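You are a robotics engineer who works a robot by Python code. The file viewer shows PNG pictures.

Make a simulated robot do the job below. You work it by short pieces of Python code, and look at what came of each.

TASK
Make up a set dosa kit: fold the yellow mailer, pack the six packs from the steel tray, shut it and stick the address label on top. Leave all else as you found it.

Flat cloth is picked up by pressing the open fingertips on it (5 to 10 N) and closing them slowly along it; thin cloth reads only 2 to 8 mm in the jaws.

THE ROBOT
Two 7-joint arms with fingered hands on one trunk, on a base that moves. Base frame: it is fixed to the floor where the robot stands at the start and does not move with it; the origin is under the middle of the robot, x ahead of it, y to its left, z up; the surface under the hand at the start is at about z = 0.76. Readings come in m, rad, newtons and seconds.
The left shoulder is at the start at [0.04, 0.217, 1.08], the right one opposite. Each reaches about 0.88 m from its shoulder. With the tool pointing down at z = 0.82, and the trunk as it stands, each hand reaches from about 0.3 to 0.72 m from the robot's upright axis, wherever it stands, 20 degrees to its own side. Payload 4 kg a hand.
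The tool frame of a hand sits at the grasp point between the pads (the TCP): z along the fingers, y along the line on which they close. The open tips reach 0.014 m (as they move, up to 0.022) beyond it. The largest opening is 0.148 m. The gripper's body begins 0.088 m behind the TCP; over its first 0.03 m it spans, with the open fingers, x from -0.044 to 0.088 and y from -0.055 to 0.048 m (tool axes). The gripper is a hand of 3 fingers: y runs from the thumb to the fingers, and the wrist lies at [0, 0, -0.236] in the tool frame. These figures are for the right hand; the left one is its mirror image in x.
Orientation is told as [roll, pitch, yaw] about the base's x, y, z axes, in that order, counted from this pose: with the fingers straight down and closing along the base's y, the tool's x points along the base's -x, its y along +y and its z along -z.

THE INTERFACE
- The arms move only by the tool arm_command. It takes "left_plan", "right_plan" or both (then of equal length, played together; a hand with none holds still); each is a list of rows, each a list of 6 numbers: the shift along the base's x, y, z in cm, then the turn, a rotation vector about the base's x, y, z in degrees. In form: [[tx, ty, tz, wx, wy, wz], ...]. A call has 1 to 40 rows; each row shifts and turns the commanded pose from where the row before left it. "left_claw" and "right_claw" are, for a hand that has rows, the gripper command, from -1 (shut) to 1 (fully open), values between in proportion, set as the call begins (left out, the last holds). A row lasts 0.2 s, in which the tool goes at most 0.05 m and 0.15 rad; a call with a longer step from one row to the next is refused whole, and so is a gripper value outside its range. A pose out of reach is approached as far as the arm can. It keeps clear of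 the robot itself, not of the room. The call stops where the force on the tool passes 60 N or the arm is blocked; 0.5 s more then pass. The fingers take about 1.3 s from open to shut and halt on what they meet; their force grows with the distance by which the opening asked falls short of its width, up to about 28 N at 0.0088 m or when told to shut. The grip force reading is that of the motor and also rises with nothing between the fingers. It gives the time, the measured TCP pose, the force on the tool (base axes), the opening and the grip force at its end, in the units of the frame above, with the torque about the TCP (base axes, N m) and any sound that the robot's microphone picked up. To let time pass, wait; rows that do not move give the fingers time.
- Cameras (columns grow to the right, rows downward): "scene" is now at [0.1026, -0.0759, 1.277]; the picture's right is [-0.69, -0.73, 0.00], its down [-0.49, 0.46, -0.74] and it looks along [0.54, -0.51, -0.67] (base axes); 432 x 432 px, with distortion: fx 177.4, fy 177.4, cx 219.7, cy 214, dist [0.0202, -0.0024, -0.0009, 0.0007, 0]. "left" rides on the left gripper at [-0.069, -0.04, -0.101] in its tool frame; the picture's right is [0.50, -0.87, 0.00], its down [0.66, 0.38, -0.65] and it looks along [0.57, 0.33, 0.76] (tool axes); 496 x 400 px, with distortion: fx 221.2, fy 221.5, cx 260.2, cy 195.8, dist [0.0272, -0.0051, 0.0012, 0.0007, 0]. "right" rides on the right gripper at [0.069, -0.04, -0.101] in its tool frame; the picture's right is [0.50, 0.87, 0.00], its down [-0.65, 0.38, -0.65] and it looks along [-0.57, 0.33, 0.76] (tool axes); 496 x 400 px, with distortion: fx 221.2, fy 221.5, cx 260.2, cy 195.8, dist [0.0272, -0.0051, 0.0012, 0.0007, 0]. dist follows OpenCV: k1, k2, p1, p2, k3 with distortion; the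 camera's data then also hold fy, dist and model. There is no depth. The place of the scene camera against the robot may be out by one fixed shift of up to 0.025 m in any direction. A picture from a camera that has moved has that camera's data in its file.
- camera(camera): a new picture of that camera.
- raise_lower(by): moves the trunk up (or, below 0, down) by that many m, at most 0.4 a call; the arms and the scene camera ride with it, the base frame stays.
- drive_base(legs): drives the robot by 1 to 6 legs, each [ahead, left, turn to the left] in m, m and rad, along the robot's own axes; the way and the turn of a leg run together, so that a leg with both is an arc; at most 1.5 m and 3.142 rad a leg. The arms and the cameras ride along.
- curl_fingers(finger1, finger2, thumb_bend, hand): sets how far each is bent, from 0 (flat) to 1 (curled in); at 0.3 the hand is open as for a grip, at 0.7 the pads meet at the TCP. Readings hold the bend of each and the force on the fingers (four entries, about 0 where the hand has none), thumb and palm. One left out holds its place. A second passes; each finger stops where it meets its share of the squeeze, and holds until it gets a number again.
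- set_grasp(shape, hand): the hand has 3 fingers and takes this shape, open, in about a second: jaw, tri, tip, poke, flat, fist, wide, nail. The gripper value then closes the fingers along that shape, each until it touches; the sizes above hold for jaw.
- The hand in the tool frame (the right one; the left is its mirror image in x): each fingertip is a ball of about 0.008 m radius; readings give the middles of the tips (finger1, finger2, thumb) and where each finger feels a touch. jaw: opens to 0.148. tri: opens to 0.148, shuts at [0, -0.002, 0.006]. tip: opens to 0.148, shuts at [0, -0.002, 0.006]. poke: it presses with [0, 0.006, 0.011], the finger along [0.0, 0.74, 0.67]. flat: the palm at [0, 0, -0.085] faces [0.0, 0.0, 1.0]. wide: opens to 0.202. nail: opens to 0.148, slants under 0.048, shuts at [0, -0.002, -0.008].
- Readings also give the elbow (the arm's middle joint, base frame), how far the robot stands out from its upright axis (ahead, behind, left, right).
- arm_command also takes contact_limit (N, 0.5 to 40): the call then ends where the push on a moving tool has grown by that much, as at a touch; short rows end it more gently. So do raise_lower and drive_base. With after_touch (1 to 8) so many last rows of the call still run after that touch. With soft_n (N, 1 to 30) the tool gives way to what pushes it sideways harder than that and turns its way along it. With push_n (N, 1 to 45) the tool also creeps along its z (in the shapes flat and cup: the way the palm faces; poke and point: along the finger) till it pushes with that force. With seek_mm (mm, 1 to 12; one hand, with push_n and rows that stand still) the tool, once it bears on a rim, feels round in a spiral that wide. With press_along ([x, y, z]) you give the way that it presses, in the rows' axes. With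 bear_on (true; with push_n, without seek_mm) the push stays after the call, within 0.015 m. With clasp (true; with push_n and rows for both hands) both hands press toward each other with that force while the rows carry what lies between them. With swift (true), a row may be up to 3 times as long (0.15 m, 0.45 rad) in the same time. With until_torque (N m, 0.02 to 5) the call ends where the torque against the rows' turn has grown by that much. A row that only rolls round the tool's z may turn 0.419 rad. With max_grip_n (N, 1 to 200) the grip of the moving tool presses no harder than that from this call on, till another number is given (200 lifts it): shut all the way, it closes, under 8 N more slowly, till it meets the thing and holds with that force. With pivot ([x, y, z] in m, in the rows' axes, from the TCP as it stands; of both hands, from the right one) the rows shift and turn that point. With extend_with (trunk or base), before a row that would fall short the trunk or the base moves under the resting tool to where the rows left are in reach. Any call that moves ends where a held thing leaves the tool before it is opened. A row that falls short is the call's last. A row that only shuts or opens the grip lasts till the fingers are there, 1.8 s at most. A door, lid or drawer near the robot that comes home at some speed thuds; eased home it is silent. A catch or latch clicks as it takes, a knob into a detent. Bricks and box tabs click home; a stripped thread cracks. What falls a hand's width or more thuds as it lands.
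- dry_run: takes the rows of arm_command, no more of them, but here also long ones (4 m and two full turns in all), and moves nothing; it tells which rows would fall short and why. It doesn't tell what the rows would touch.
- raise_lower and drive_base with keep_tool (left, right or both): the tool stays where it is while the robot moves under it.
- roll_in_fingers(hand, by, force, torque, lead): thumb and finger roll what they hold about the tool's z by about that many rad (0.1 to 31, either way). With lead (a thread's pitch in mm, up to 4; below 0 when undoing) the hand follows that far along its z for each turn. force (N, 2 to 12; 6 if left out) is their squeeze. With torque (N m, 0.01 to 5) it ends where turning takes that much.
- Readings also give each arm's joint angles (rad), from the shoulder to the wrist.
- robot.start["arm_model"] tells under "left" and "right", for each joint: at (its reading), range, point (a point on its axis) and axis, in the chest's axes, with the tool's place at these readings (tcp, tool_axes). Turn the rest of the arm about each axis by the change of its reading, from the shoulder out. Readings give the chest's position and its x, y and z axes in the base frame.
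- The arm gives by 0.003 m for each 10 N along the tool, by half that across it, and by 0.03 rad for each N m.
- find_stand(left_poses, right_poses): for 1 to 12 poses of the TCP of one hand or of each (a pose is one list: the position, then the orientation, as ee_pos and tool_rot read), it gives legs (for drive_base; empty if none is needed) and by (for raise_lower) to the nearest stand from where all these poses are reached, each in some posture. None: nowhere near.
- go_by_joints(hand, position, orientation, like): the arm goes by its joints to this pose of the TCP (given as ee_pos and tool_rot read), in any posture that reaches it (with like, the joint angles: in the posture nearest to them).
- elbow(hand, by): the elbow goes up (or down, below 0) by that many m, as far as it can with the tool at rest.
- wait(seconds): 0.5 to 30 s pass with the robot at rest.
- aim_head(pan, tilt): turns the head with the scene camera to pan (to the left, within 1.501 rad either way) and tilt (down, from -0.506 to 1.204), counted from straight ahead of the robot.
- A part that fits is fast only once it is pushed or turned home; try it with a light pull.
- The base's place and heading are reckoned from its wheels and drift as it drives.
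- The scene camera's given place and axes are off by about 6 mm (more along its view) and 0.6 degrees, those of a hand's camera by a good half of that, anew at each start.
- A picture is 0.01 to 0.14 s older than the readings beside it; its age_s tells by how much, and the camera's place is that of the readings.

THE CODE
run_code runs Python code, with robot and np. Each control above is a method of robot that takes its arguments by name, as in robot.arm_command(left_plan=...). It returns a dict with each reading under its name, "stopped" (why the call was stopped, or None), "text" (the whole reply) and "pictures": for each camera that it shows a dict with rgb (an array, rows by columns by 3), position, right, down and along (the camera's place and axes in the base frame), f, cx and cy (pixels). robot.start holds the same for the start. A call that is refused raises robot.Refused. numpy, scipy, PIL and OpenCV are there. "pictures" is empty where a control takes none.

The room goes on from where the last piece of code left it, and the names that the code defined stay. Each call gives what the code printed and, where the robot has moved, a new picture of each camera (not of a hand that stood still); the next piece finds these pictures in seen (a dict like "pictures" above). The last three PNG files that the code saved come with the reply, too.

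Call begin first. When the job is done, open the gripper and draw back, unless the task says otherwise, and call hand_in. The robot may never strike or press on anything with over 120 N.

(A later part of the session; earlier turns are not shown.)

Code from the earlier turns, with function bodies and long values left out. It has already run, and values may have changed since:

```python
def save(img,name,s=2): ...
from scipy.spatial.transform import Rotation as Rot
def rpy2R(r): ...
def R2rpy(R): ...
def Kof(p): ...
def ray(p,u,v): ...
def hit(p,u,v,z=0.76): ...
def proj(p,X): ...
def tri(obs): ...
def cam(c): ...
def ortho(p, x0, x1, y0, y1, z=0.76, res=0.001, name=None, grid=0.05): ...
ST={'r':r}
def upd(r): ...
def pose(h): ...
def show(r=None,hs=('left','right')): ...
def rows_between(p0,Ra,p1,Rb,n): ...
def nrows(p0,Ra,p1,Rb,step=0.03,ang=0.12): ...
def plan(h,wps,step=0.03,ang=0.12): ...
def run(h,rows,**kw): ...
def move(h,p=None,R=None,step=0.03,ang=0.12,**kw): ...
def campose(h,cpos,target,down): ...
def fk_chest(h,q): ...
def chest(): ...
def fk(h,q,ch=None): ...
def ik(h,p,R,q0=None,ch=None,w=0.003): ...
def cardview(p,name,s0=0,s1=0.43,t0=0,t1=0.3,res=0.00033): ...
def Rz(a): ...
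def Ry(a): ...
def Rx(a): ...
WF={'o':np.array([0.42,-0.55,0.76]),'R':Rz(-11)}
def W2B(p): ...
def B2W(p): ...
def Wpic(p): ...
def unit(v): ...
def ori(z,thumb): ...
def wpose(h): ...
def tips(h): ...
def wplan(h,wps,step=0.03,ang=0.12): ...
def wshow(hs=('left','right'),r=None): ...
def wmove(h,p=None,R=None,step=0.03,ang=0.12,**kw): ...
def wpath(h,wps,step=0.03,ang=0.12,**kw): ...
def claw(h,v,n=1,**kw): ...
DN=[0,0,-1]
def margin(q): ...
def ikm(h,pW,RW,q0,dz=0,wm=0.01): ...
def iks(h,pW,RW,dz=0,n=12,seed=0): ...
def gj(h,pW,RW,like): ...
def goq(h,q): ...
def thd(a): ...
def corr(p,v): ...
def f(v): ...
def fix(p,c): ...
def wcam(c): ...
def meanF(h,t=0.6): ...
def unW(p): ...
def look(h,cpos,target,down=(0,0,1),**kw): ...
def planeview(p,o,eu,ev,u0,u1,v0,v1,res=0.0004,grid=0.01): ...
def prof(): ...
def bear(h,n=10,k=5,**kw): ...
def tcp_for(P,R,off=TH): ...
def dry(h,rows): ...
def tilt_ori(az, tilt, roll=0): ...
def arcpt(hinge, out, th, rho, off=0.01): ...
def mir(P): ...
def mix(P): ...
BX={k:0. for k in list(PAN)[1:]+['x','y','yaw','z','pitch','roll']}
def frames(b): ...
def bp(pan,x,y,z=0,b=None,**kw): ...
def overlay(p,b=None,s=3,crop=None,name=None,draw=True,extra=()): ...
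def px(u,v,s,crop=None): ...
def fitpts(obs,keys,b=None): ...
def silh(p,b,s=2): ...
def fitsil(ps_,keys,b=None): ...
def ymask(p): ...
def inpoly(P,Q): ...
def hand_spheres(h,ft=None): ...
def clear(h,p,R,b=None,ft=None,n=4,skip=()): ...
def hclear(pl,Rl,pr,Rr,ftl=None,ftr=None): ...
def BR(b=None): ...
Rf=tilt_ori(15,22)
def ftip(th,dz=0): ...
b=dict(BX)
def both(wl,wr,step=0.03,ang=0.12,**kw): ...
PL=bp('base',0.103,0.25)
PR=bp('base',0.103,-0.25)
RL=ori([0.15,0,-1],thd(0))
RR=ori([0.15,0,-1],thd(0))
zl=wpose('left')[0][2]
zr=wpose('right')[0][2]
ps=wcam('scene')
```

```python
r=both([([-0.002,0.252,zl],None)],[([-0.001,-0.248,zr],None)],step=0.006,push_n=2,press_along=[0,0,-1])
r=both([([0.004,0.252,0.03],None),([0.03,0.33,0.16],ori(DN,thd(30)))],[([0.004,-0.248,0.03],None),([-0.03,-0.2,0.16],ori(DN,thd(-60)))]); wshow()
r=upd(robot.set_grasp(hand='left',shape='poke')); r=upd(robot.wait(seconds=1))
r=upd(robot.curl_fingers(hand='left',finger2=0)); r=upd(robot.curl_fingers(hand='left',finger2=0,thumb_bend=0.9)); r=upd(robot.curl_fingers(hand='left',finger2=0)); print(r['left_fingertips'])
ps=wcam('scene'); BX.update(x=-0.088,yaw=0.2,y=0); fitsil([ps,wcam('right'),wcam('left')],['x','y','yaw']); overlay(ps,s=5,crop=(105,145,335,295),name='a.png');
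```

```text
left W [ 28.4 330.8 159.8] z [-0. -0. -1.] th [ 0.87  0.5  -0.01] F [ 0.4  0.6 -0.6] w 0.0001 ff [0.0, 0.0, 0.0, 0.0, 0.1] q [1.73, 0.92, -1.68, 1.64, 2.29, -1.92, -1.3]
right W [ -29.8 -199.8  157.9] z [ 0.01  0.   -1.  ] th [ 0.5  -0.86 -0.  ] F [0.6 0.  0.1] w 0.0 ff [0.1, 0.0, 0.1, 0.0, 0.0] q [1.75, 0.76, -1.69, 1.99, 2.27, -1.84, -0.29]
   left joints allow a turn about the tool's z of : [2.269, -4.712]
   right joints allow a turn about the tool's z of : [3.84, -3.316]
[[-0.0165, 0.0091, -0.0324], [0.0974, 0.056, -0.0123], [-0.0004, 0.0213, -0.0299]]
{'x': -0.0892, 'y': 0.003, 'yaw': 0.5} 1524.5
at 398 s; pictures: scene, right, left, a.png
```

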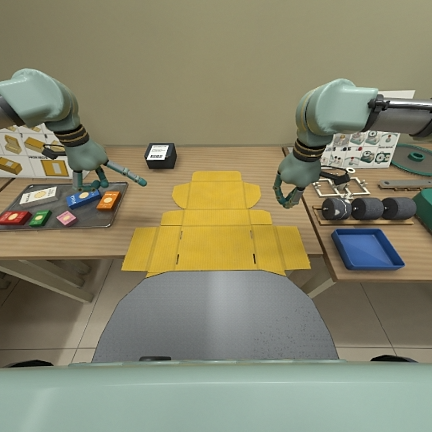

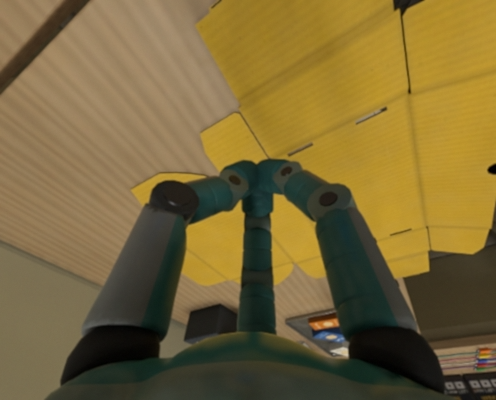

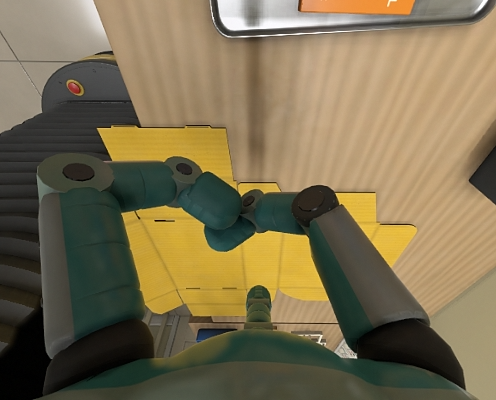

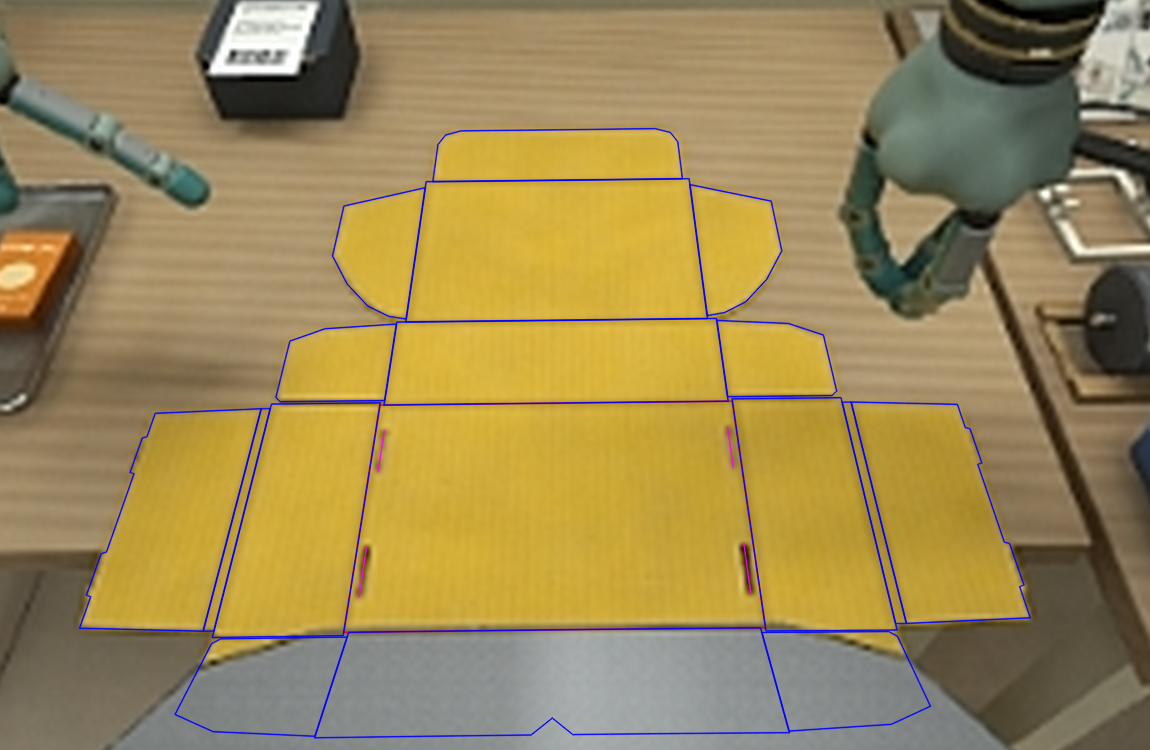

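```python
EDGE=np.array([-0.114,0,0.0])
def tiltstate(t,b=None):
    b=dict(b or BX); v=Ry(-t)@np.array([b['x']-EDGE[0],0,0.001]); b.update(x=EDGE[0]+v[0],z=v[2]-0.001,pitch=-t); return b
def ptilt(t): return EDGE+Ry(-t)@np.array([-0.044,0,0.010])+[-0.003,-0.02,0.006]
Rp=ori(DN,thd(-179.9))
rows=wplan('right',[([-0.14,-0.06,0.08],ori(DN,thd(-150))),(ptilt(0)+[0,0,0.006],Rp)])
if dry('right',rows):
    r=run('right',rows)
    for t in (0,6,12,18,23):
        r=wmove('right',ptilt(t),step=0.002); print(t,meanF('right').round(2),wpose('right')[0].round(4))
b=tiltstate(23); b['B']=-4; b['lid']=-2
overlay(wcam('scene'),b,s=5,crop=(105,115,335,295),name='a.png'); overlay(wcam('left'),b,s=2.5,name='b.png');
```

```text
19 every row is in reach
0 [-0.28 -0.13  2.5 ] [-0.1608 -0.0197  0.0165]
6 [ 0.91 -0.1   2.85] [-0.1629 -0.0197  0.0128]
12 [0.21 0.17 3.18] [-0.1611 -0.0206  0.0053]
18 [ 0.03 -0.7   3.19] [-0.1606 -0.0199  0.0021]
23 [0.35 0.11 2.43] [-0.1637 -0.0197 -0.0028]
at 411 s; pictures: scene, right, a.png, b.png
```

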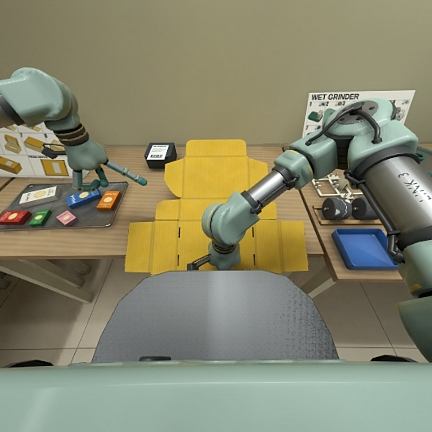

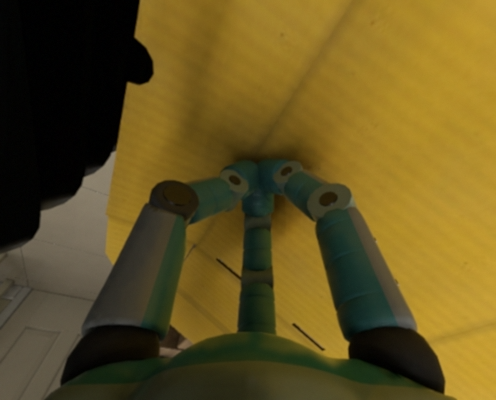

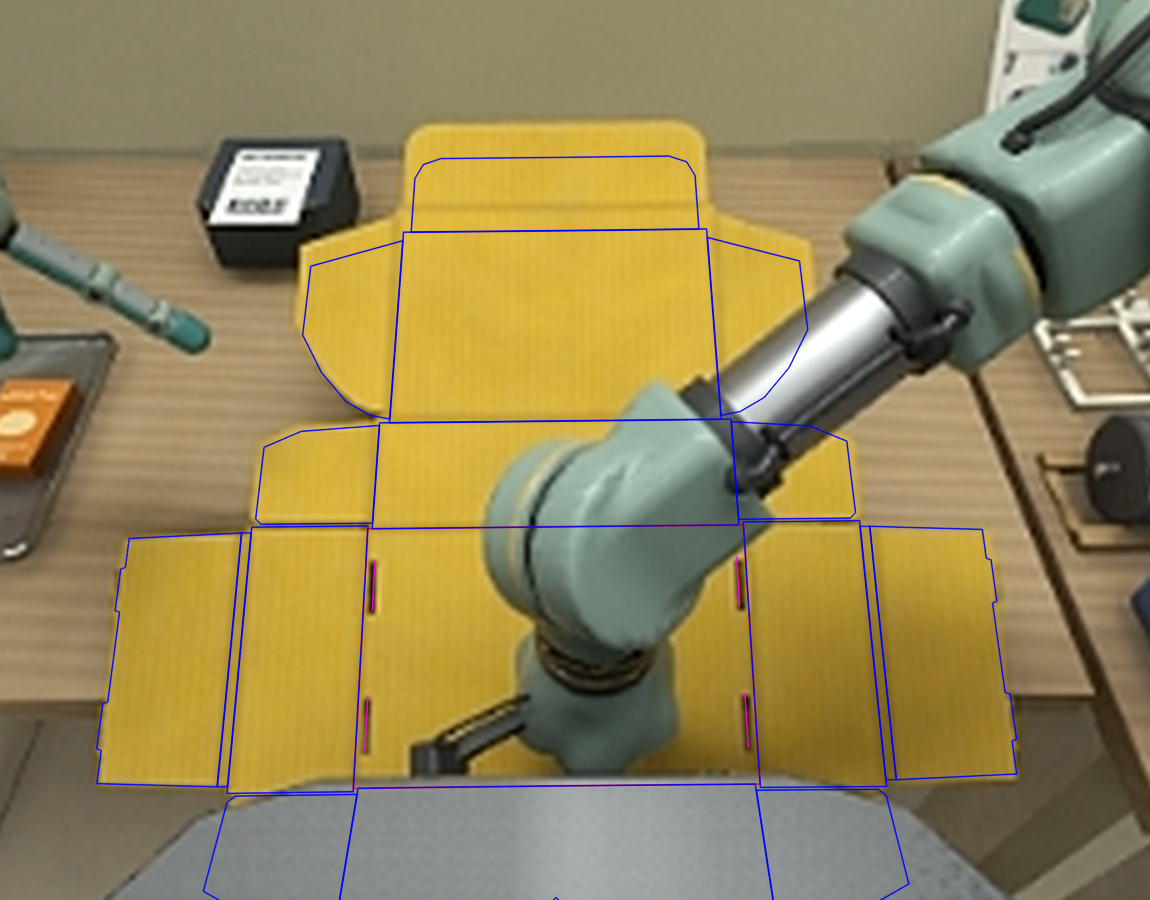

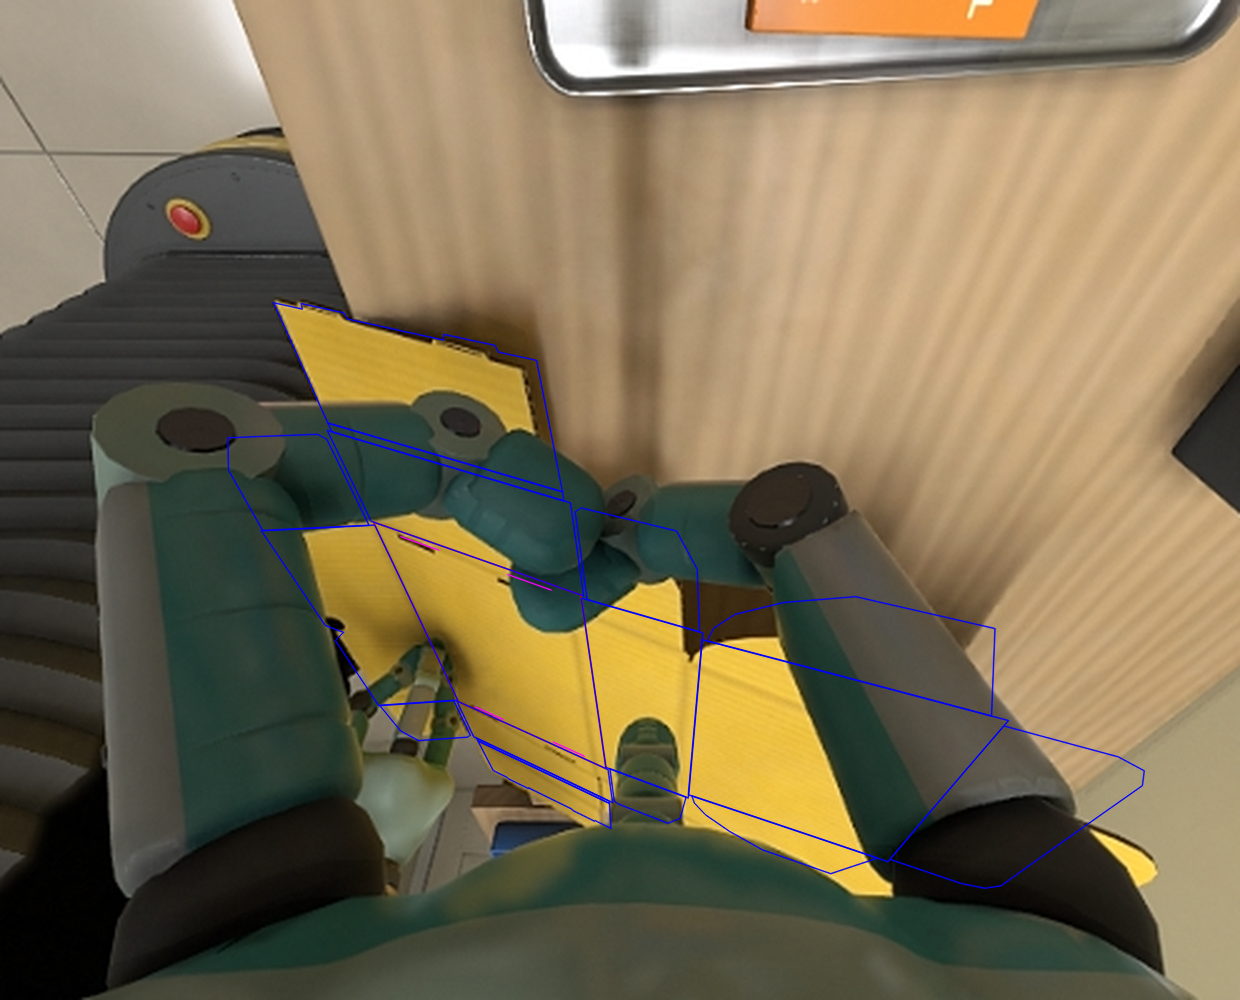

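```python
def ori2(h,z,f2):
    z=unit(z); f=np.array(f2,float); f=unit(f-z*(f@z)); g=np.cross(z,f)
    t=np.array([0.866 if h=='left' else -0.866,0.5,0]); tg=np.cross([0,0,1],t)
    return Rot.from_matrix(np.stack([f,g,z],1)@np.stack([t,tg,[0,0,1]],1).T).as_matrix()
bt=tiltstate(25); ps=wcam('scene'); fitsil([ps,wcam('left')],['x','z','pitch','B','y'],bt)
F2=np.array([0.0978,0.0558,-0.0145])
Rk=ori2('left',[0.2,-0.42,-0.88],[0,-1,0])
Pk=bp('lid',0.235,0.135,-0.04,bt); print(Pk)
for dy in (0.08,0.04,0.0): print(clear('left',tcp_for(Pk+[0,dy,0],Rk,F2),Rk,bt),tcp_for(Pk+[0,dy,0],Rk,F2))
rows=wplan('left',[(tcp_for(Pk+[0,0.09,0.03],Rk,F2),Rk),(tcp_for(Pk+[0,0.07,0.002],Rk,F2),Rk),(tcp_for(Pk,Rk,F2),Rk)],step=0.015)
dry('left',rows)
```

```text
{'x': -0.0929, 'z': 0.0085, 'pitch': -24.4, 'B': 2.1, 'y': 0.001} 923.3
[0.13555742 0.13783407 0.07556442]
f1p-table:21 f2T-wL:40 f2m-wL:41 f2p-wL:66 [0.14843719 0.31379894 0.01628893]
f1p-table:21 f2m-wL:21 f2p-wL:28 f2T-wL:32 [0.14843719 0.27379894 0.01628893]
f2p-wL:3 f2m-wL:10 f1p-table:21 f2T-wL:32 [0.14843719 0.23379894 0.01628893]
20 every row is in reach
at 411 s; pictures: scene
```

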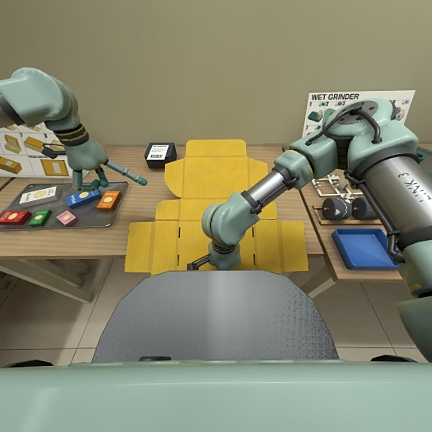

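```python
r=run('left',rows); wshow(['left'])
r=wmove('right',ptilt(23)+[0,0,0.012],step=0.002); print(meanF('left').round(2))
r=wmove('right',[-0.15,-0.02,0.07]); wshow()
ps=wcam('scene'); fitsil([ps,wcam('left')],['x','z','pitch','B','y','yaw','wL'],bt); overlay(ps,bt,s=5,crop=(105,115,335,295),name='a.png');
```

```text
left W [148.8 231.8  15.6] z [ 0.2  -0.42 -0.88] th [ 0.89  0.45 -0.01] F [ 0.3 -0.1 -0.1] w 0.0058 ff [0.0, 0.0, 0.0, 0.0, 0.0] q [1.26, 0.7, -1.41, 1.17, 2.05, -1.26, -1.97]
   left joints allow a turn about the tool's z of : [1.047, -5.411]
[ 0.25  0.29 -0.14]
left W [149.  231.7  15.7] z [ 0.2  -0.42 -0.88] th [ 0.89  0.45 -0.01] F [-0.1 -0.4 -1.2] w 0.0058 ff [0.0, 0.0, 0.0, 0.0, 0.0] q [1.26, 0.7, -1.41, 1.17, 2.05, -1.26, -1.97]
right W [-150.4  -18.8   68.9] z [-0.  0. -1.] th [-1. -0.  0.] F [-0.5 -0.4  0.1] w 0.0 ff [0.0, 0.0, 0.0, 0.0, 0.0] q [1.82, 0.19, -2.03, 2.2, 1.9, -1.29, 2.33]
   right joints allow a turn about the tool's z of : [0.698, -6.109]
{'x': -0.1185, 'z': 0.004, 'pitch': -13.2, 'B': 10.9, 'y': -0.007, 'yaw': 0.7, 'wL': -14.5} 1801.5
at 420 s; pictures: scene, right, left, a.png
```

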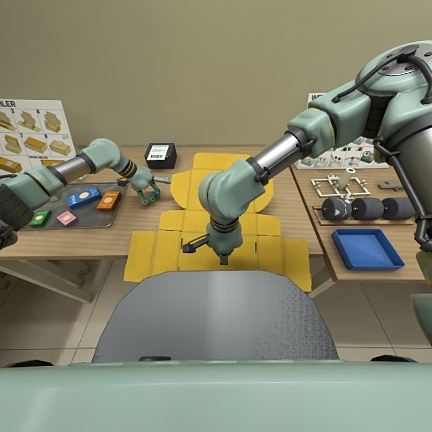

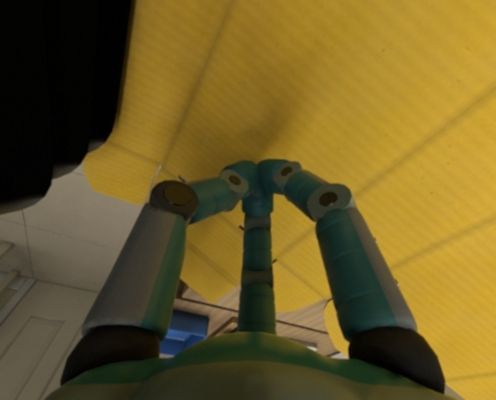

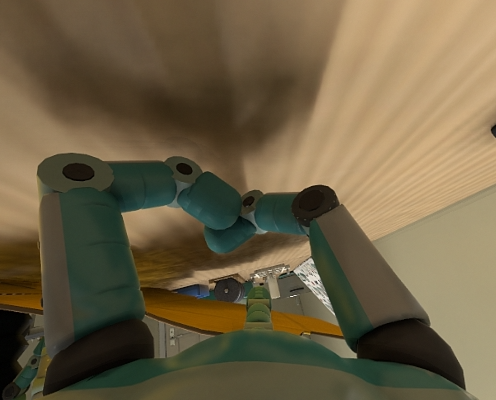

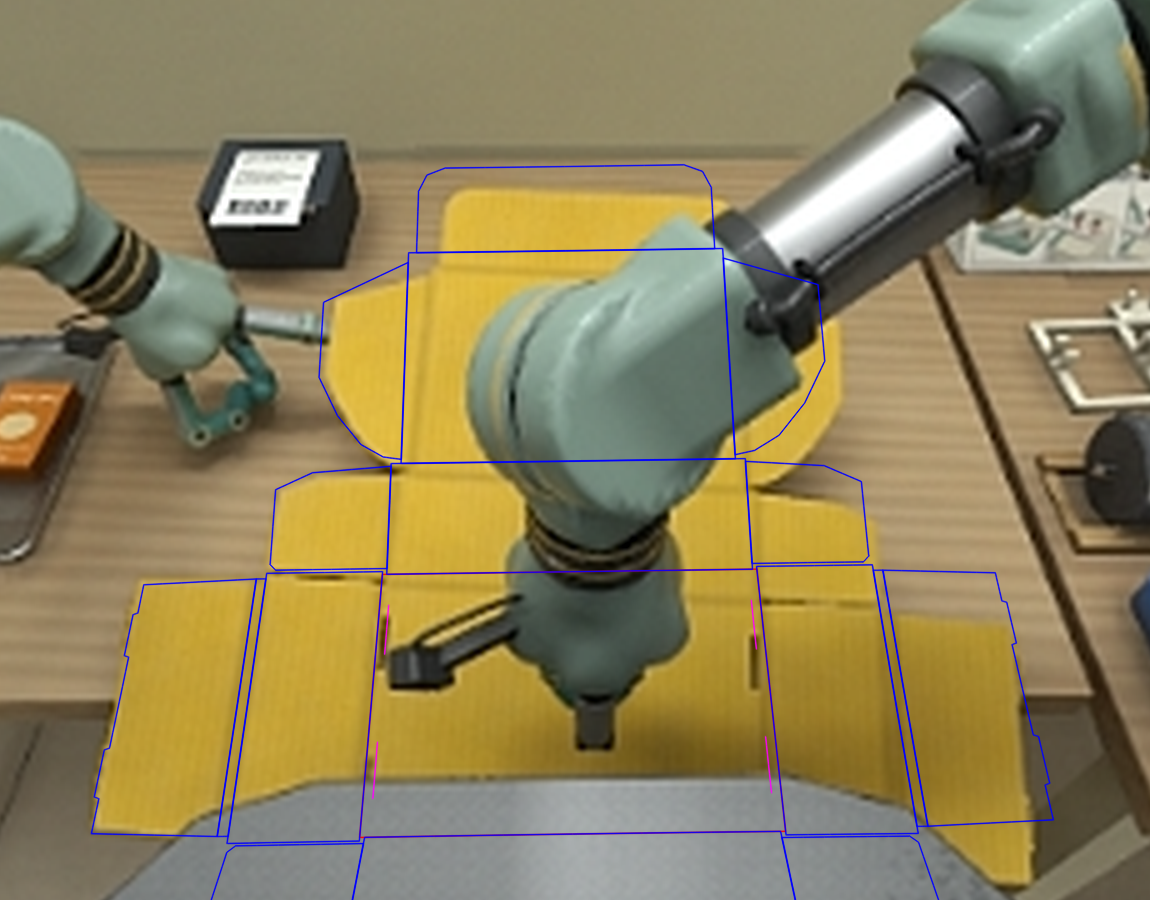

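```python
cr=(105,115,335,295)
obs=[(ps,k,xy,px(u,v,5,cr)) for k,xy,u,v in [('lid',(0.328,0.112),441,264),('wL',(0.297,0.187),330,300),('lid',(0.163,0.118),403,469),('lid',(0.163,-0.118),755,489),('base',(0.084,0.125),386,582),('base',(0.084,-0.125),760,600),('IR',(0.079,-0.289),1012,625),('IR',(-0.079,-0.289),1032,885),('IL',(0.079,0.289),137,576),('IL',(-0.079,0.289),92,828)]]
bt.update(B=0,wL=0); fitpts(obs,['x','y','z','yaw','pitch','roll','B'],bt)
overlay(ps,bt,s=5,crop=(105,115,335,305),name='a.png'); overlay(wcam('right'),bt,s=2.5,name='b.png')
print(bp('base',0.084,0,b=bt),bp('base',0.084,-0.128,b=bt),bp('base',0.084,0.128,b=bt),clear('left',*wpose('left'),bt))
```

```text
{'x': -0.1344, 'y': -0.0027, 'z': -0.0045, 'yaw': -3.6, 'pitch': -24.8, 'roll': 1.5, 'B': -4.5} res [-0.2  0.1  0.9 -0.8  0.8  0.4 -1.2 -0.2 -0.5  0.   0.1  0.4  0.4 -0.3
 -0.1 -0.1 -0.1  0.1 -0.   0.2]
[-0.05832303 -0.00743266  0.03181612] [-0.06492467 -0.13522579  0.02876112] [-0.05172139  0.12036048  0.03487112] f2m-wL:1 f2p-wL:4 f2T-wL:19 f1p-table:20
at 420 s; pictures: a.png, b.png
```

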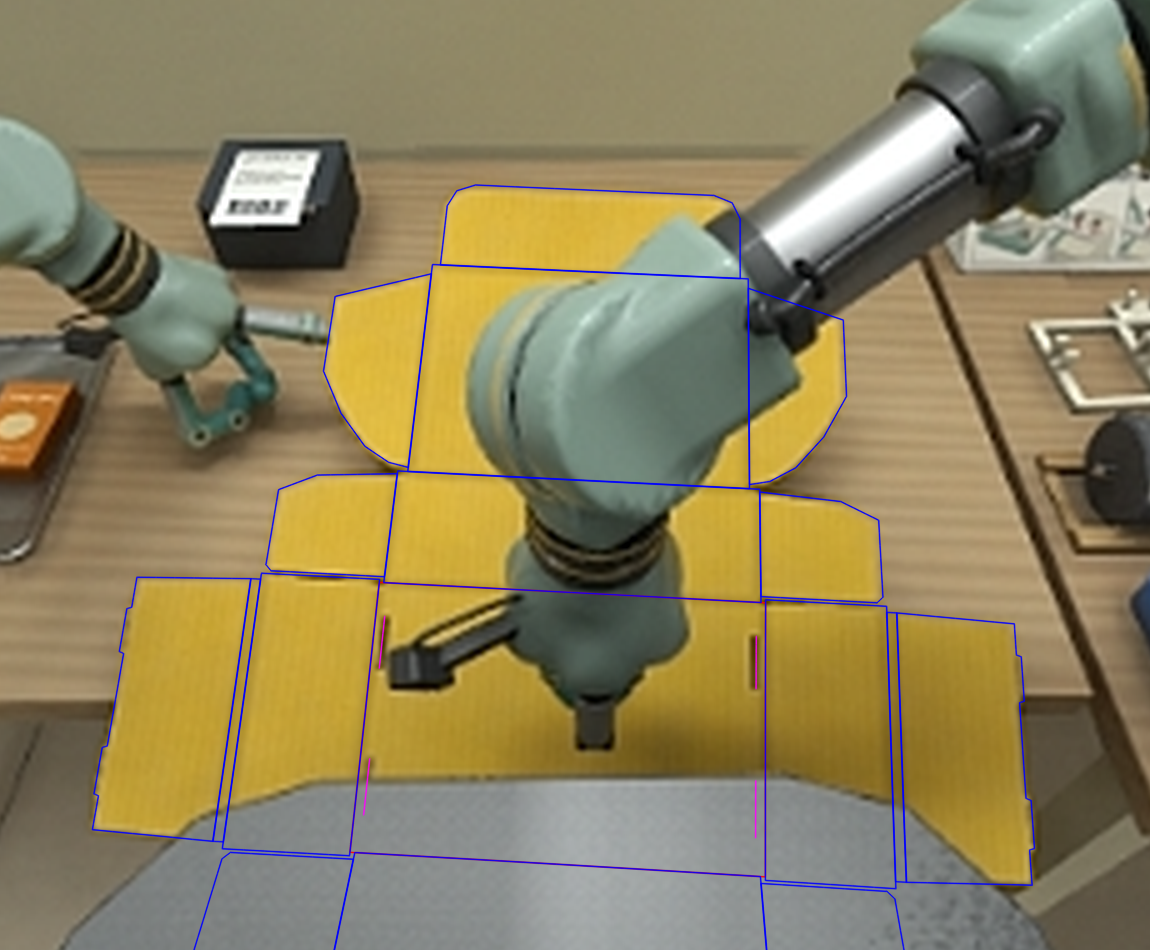

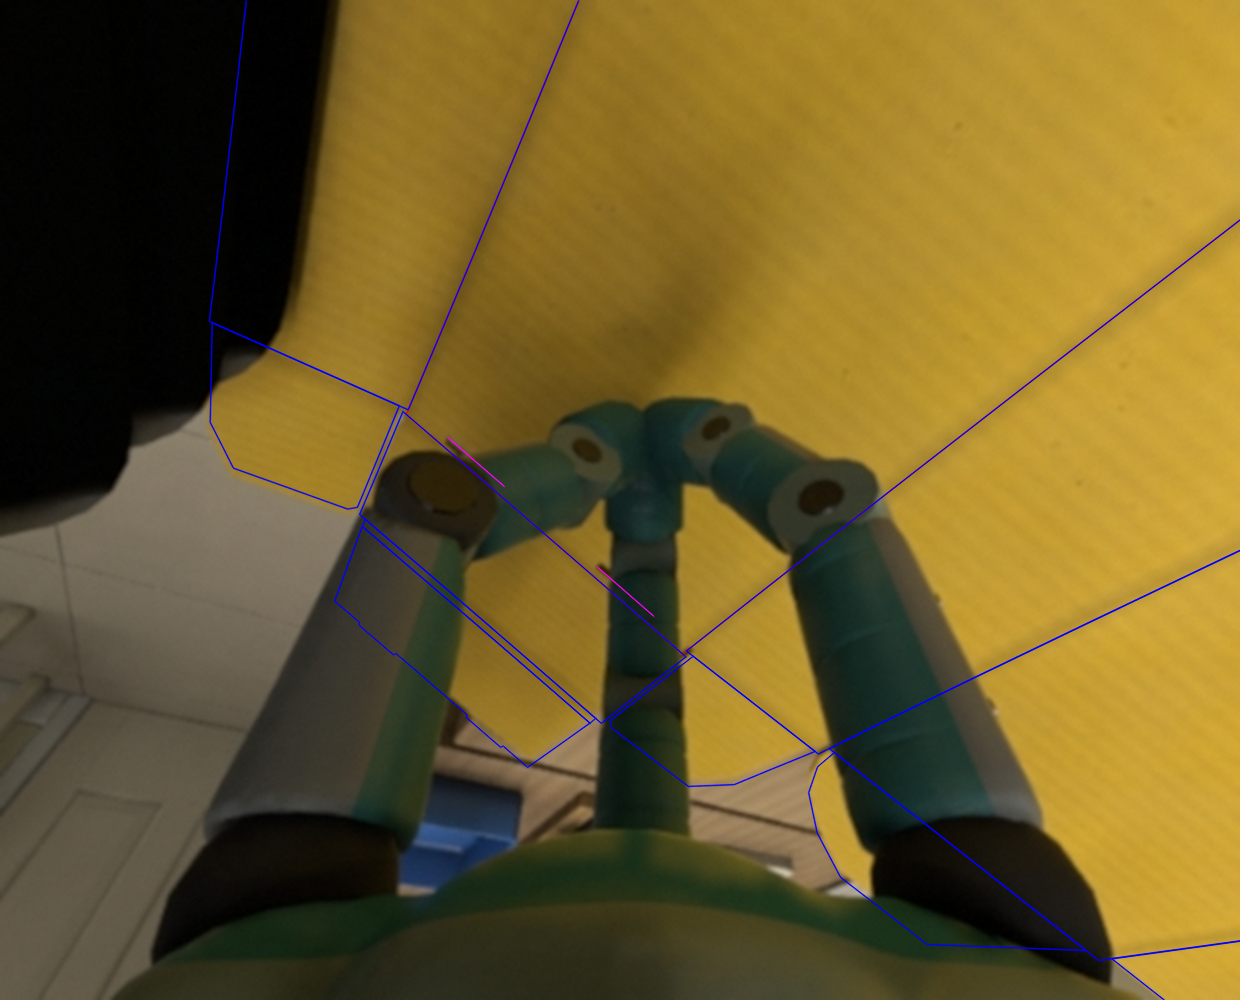

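```python
r=wmove('right',[-0.083,0.015,0.07]); r=wmove('right',[-0.083,0.015,0.044],step=0.01)
for z in (0.037,0.03,0.024,0.018):
    r=wmove('right',[-0.083,0.015,z],step=0.002); print(z,meanF('right').round(2),(WF['R'].T@ST['r']['left_mean force']).round(2))
r=bear('right',22); wshow()
BX.update(x=-0.134,y=-0.003,yaw=-3.6,B=25,lid=5,wL=10)
ps=wcam('scene'); overlay(ps,s=5,crop=(105,115,335,305),name='a.png'); overlay(wcam('right'),s=2.5,name='b.png');
```

```text
0.037 [ 0.22  0.16 -0.09] [ 0.02 -0.22 -0.25]
0.03 [-0.25 -0.22  7.51] [ 0.27  0.47 -0.56]
0.024 [ 3.24 -0.5  14.73] [ 0.19  0.49 -1.54]
0.018 [ 5.22  1.44 14.17] [ 0.15  0.6  -1.67]
left W [149.1 232.5  15.5] z [ 0.2  -0.42 -0.89] th [ 0.89  0.45 -0.02] F [ 1.2  0.2 -0.5] w 0.0058 ff [0.0, 1.8, 0.0, 0.0, 0.0] q [1.26, 0.69, -1.41, 1.16, 2.05, -1.26, -1.97]
right W [-81.9  15.7  17.4] z [ 0.01  0.   -1.  ] th [-1.   -0.   -0.01] F [ 3.7  0.1 20.9] w 0.0 ff [0.0, 0.1, 0.0, 0.0, 0.1] q [1.66, 0.12, -2.03, 1.87, 1.88, -1.31, 2.12]
   left_mean force : [0.94, 0.69, -1.59]
   left_touch : [None, [0.0808, 0.0552, -0.0441], None]
   right_mean force : [4.57, -0.51, 19.09]
   right_still pressing with : 22
   right joints allow a turn about the tool's z of : [1.222, -5.411]
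at 433 s; pictures: scene, right, a.png, b.png
```

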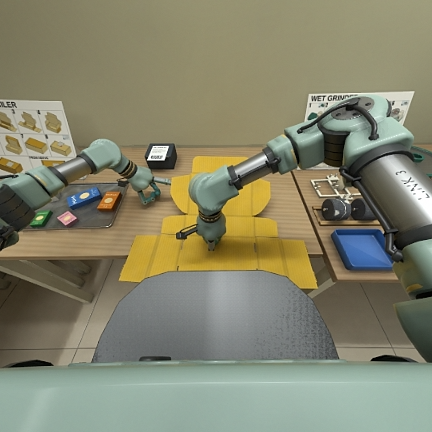

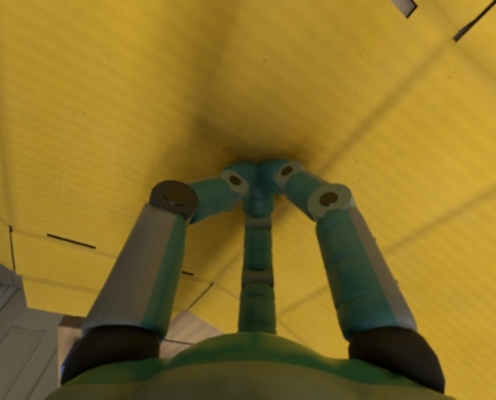

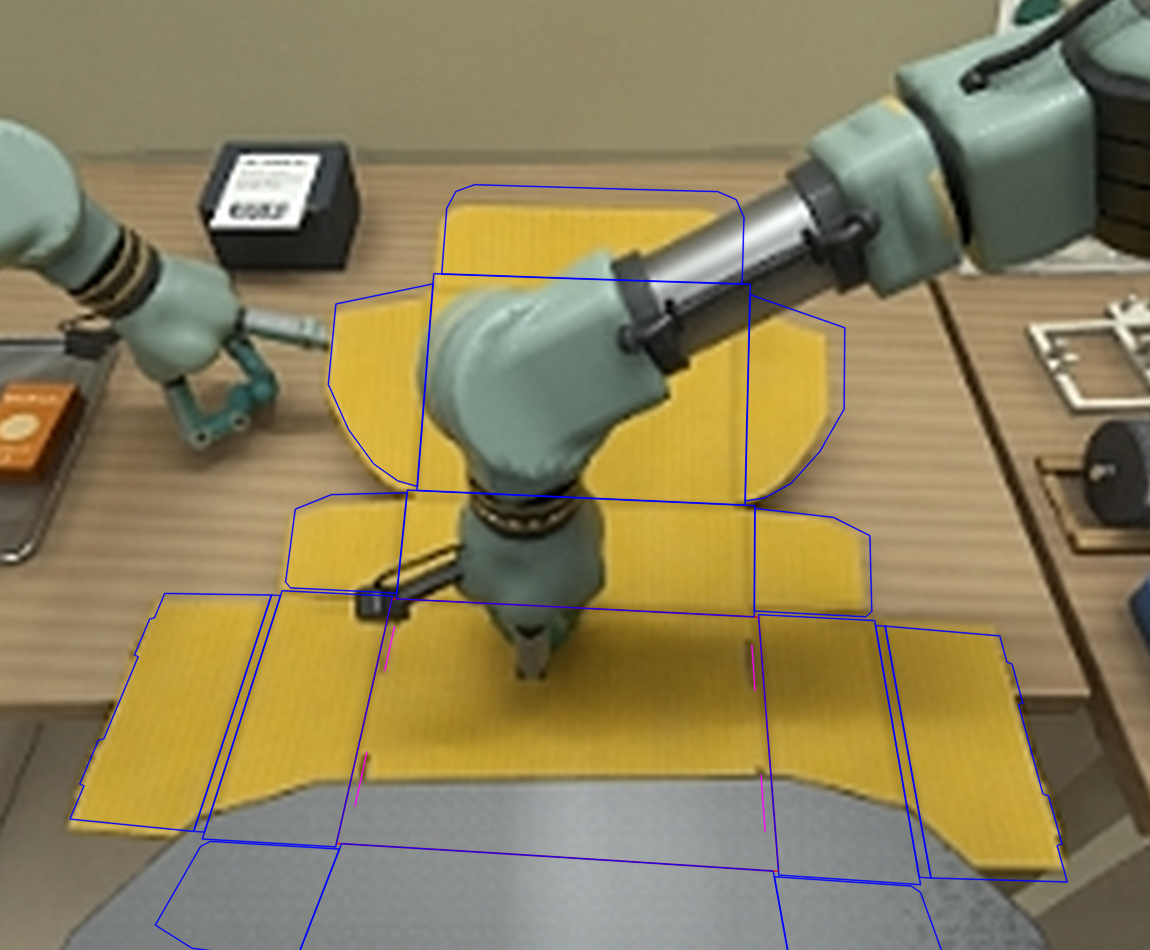

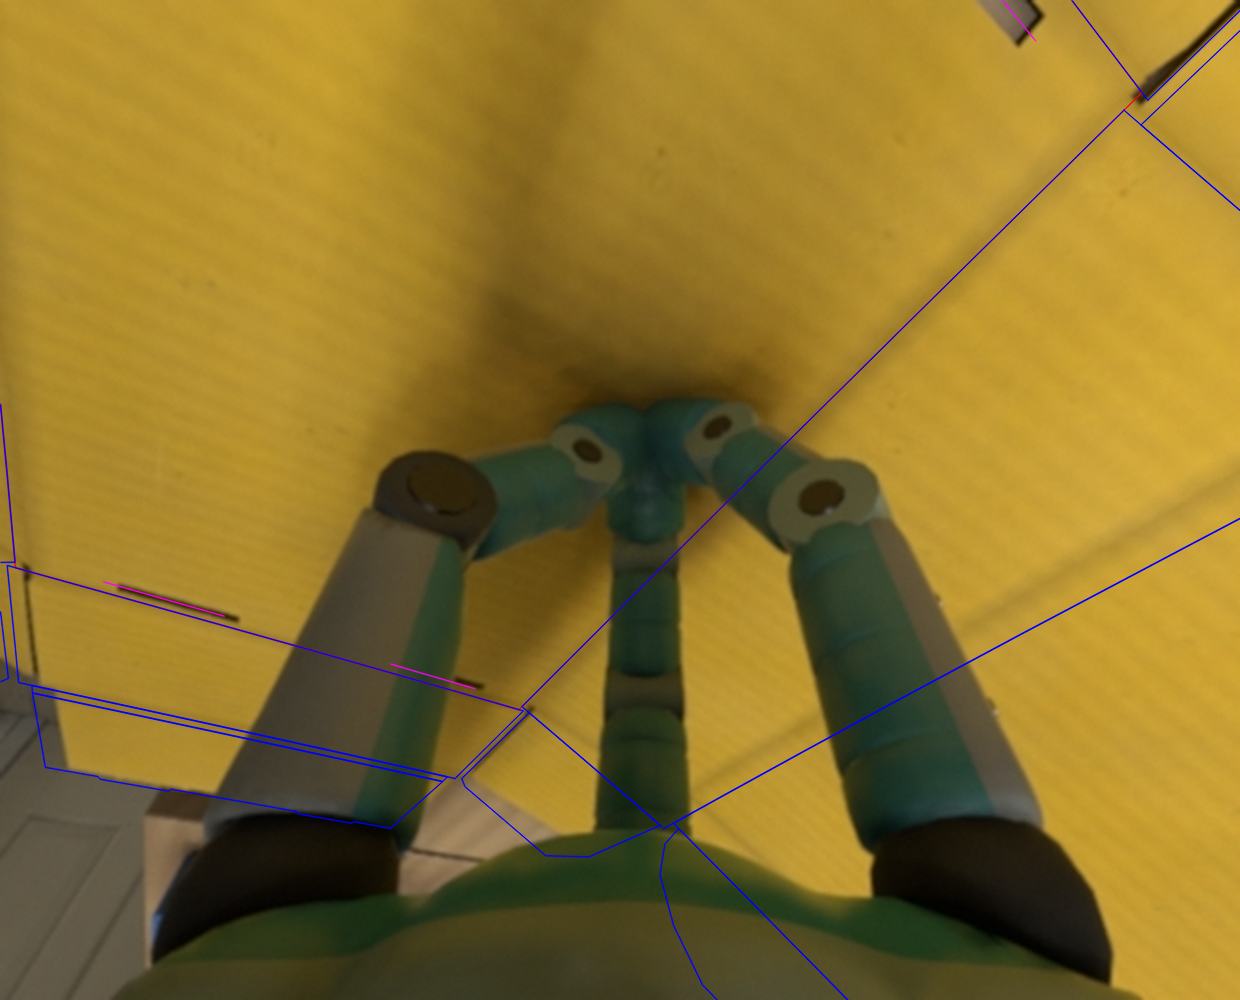

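```python
BX.update(yaw=-2.7,x=-0.134,B=20,lid=3,wL=5)
def ktip(a,rad): return np.array([-0.042+rad*np.cos(np.radians(a)),0.137,rad*np.sin(np.radians(a))])+[0,0,-0.018]
print(tips('left')[1],ktip(27.5,0.201))
for seg in (((32,0.198),(38,0.194),(44,0.19)),((50,0.186),(56,0.183),(62,0.18),(68,0.178))):
    r=wpath('left',[(tcp_for(ktip(a,rad),Rk,F2),Rk) for a,rad in seg],step=0.012); print(meanF('left').round(2)); wshow()
    if r['stopped']: break
BX.update(B=66,lid=4,wL=8)
ps=wcam('scene'); overlay(ps,s=5,crop=(105,95,335,305),name='a.png');
```

```text
[0.12844858 0.13612237 0.07210646] [0.13628918 0.137      0.07481147]
[ 2.12  1.11 -0.86]
left W [107.3 232.9  55.9] z [ 0.2  -0.42 -0.89] th [ 0.89  0.46 -0.02] F [ 1.6  1.3 -0.2] w 0.0058 ff [0.1, 1.9, 0.0, 0.0, 0.0] q [1.31, 0.83, -1.43, 1.45, 2.02, -1.28, -1.78]
right W [-82.   15.6  17.4] z [ 0.01  0.   -1.  ] th [-1.   -0.   -0.01] F [ 4.  -0.3 20.8] w 0.0 ff [0.1, 0.0, 0.1, 0.0, 0.0] q [1.66, 0.13, -2.03, 1.86, 1.88, -1.31, 2.12]
   left_mean force : [2.3, 0.67, -0.86]
   left_touch : [None, [0.0848, 0.0619, -0.0361], None]
   right_mean force : [3.64, -0.68, 20.9]
   right_still pressing with : 22
[ 1.12  0.72 -1.15]
left W [ 37.  233.3  87.4] z [ 0.2  -0.42 -0.88] th [ 0.89  0.45 -0.01] F [1.3 0.4 0. ] w 0.0058 ff [0.1, 1.9, 0.0, 0.0, 0.0] q [1.37, 1.0, -1.48, 1.8, 1.98, -1.25, -1.59]
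right W [-82.1  15.7  17.4] z [ 0.01  0.   -1.  ] th [-1.   -0.   -0.01] F [ 3.6 -0.3 20.8] w 0.0 ff [0.1, 0.1, 0.0, 0.0, 0.0] q [1.66, 0.13, -2.03, 1.87, 1.88, -1.32, 2.12]
   left_mean force : [1.24, 0.48, -1.15]
   left_touch : [None, [0.0904, 0.0519, -0.0364], None]
   right_mean force : [3.62, -0.7, 20.59]
   right_still pressing with : 22
at 439 s; pictures: scene, left, a.png
```

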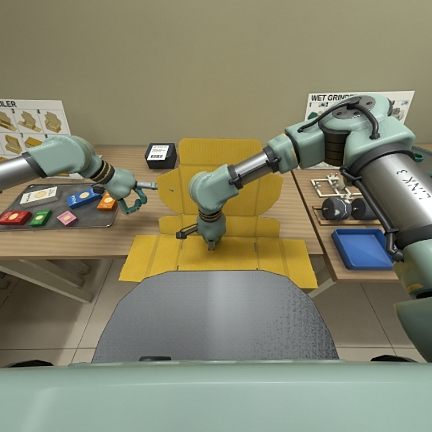

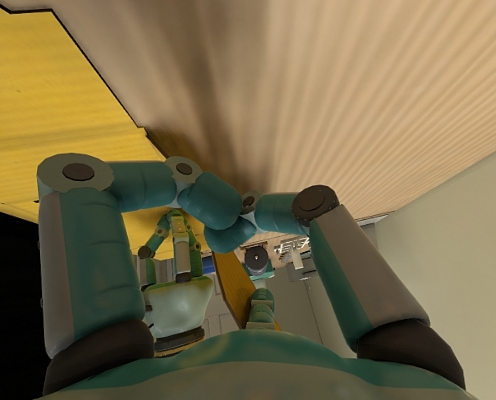

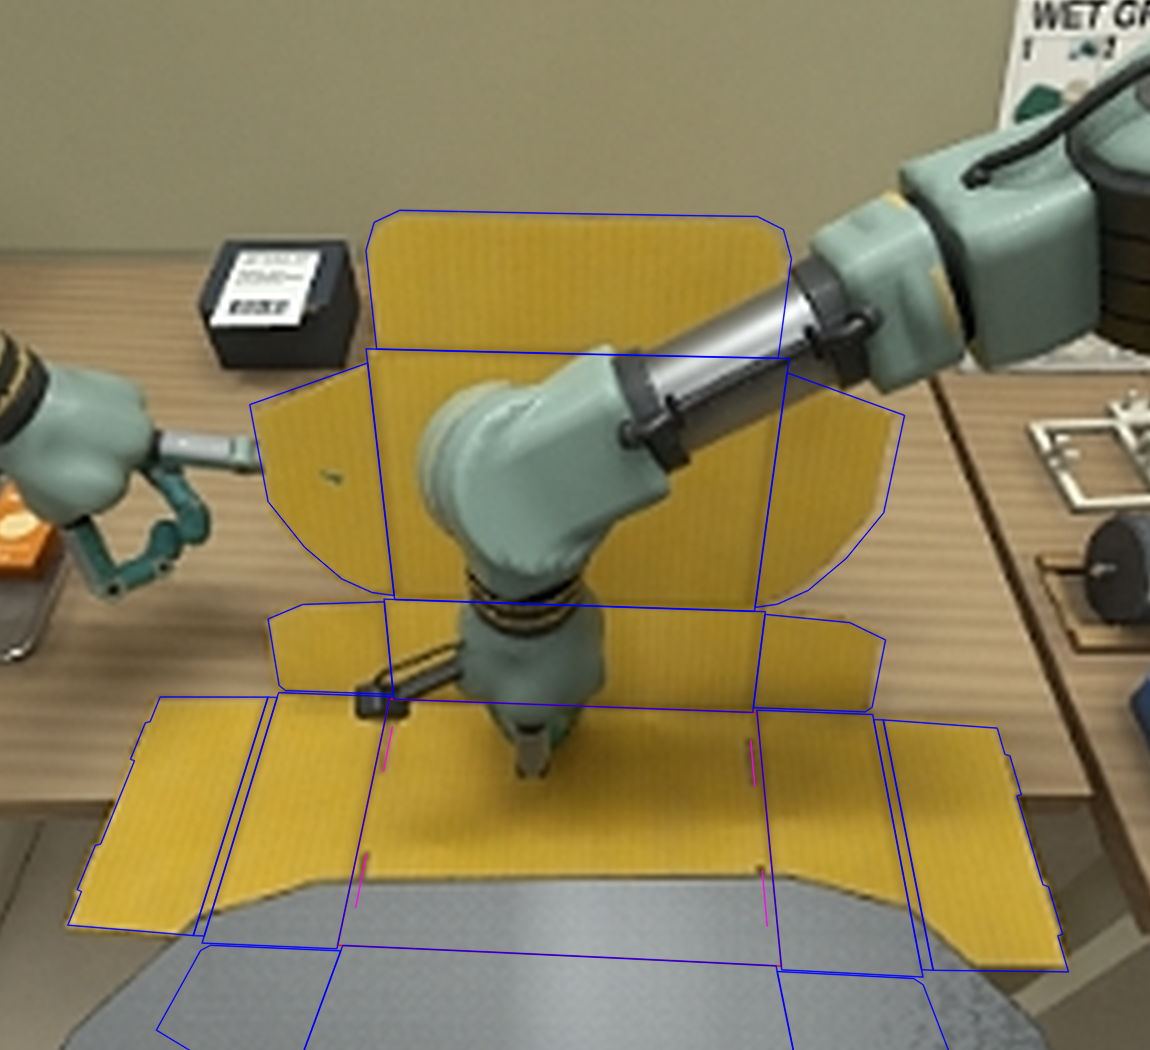

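```python
for a in (62,56,50,44):
    r=wmove('left',tcp_for(ktip(a,0.18),Rk,F2),step=0.01); r=upd(robot.wait(seconds=0.6)); print(a,r['left_finger forces'][1])
    if r['left_finger forces'][1]<0.15: break
r=wmove('left',tcp_for(ktip(a-4,0.18)+[0,0.085,0.0],Rk,F2)); r=wmove('left',[0.03,0.33,0.13],ori2('left',[0,-0.2,-1],[0,-1,0]))
ps=wcam('scene'); pl=wcam('left'); BX.update(B=50,lid=0,wL=0); fitsil([ps,pl],['x','y','yaw','B','lid','wL']); overlay(ps,s=5,crop=(105,95,335,305),name='a.png'); overlay(pl,s=2.5,name='b.png');
```

```text
62 1.1
56 1.3
50 0.7
44 0.5
{'x': -0.1242, 'y': -0.0026, 'yaw': 0.3, 'B': 52.5, 'lid': -3.4, 'wL': -40.0} 2028.3
at 449 s; pictures: scene, left, a.png, b.png
```

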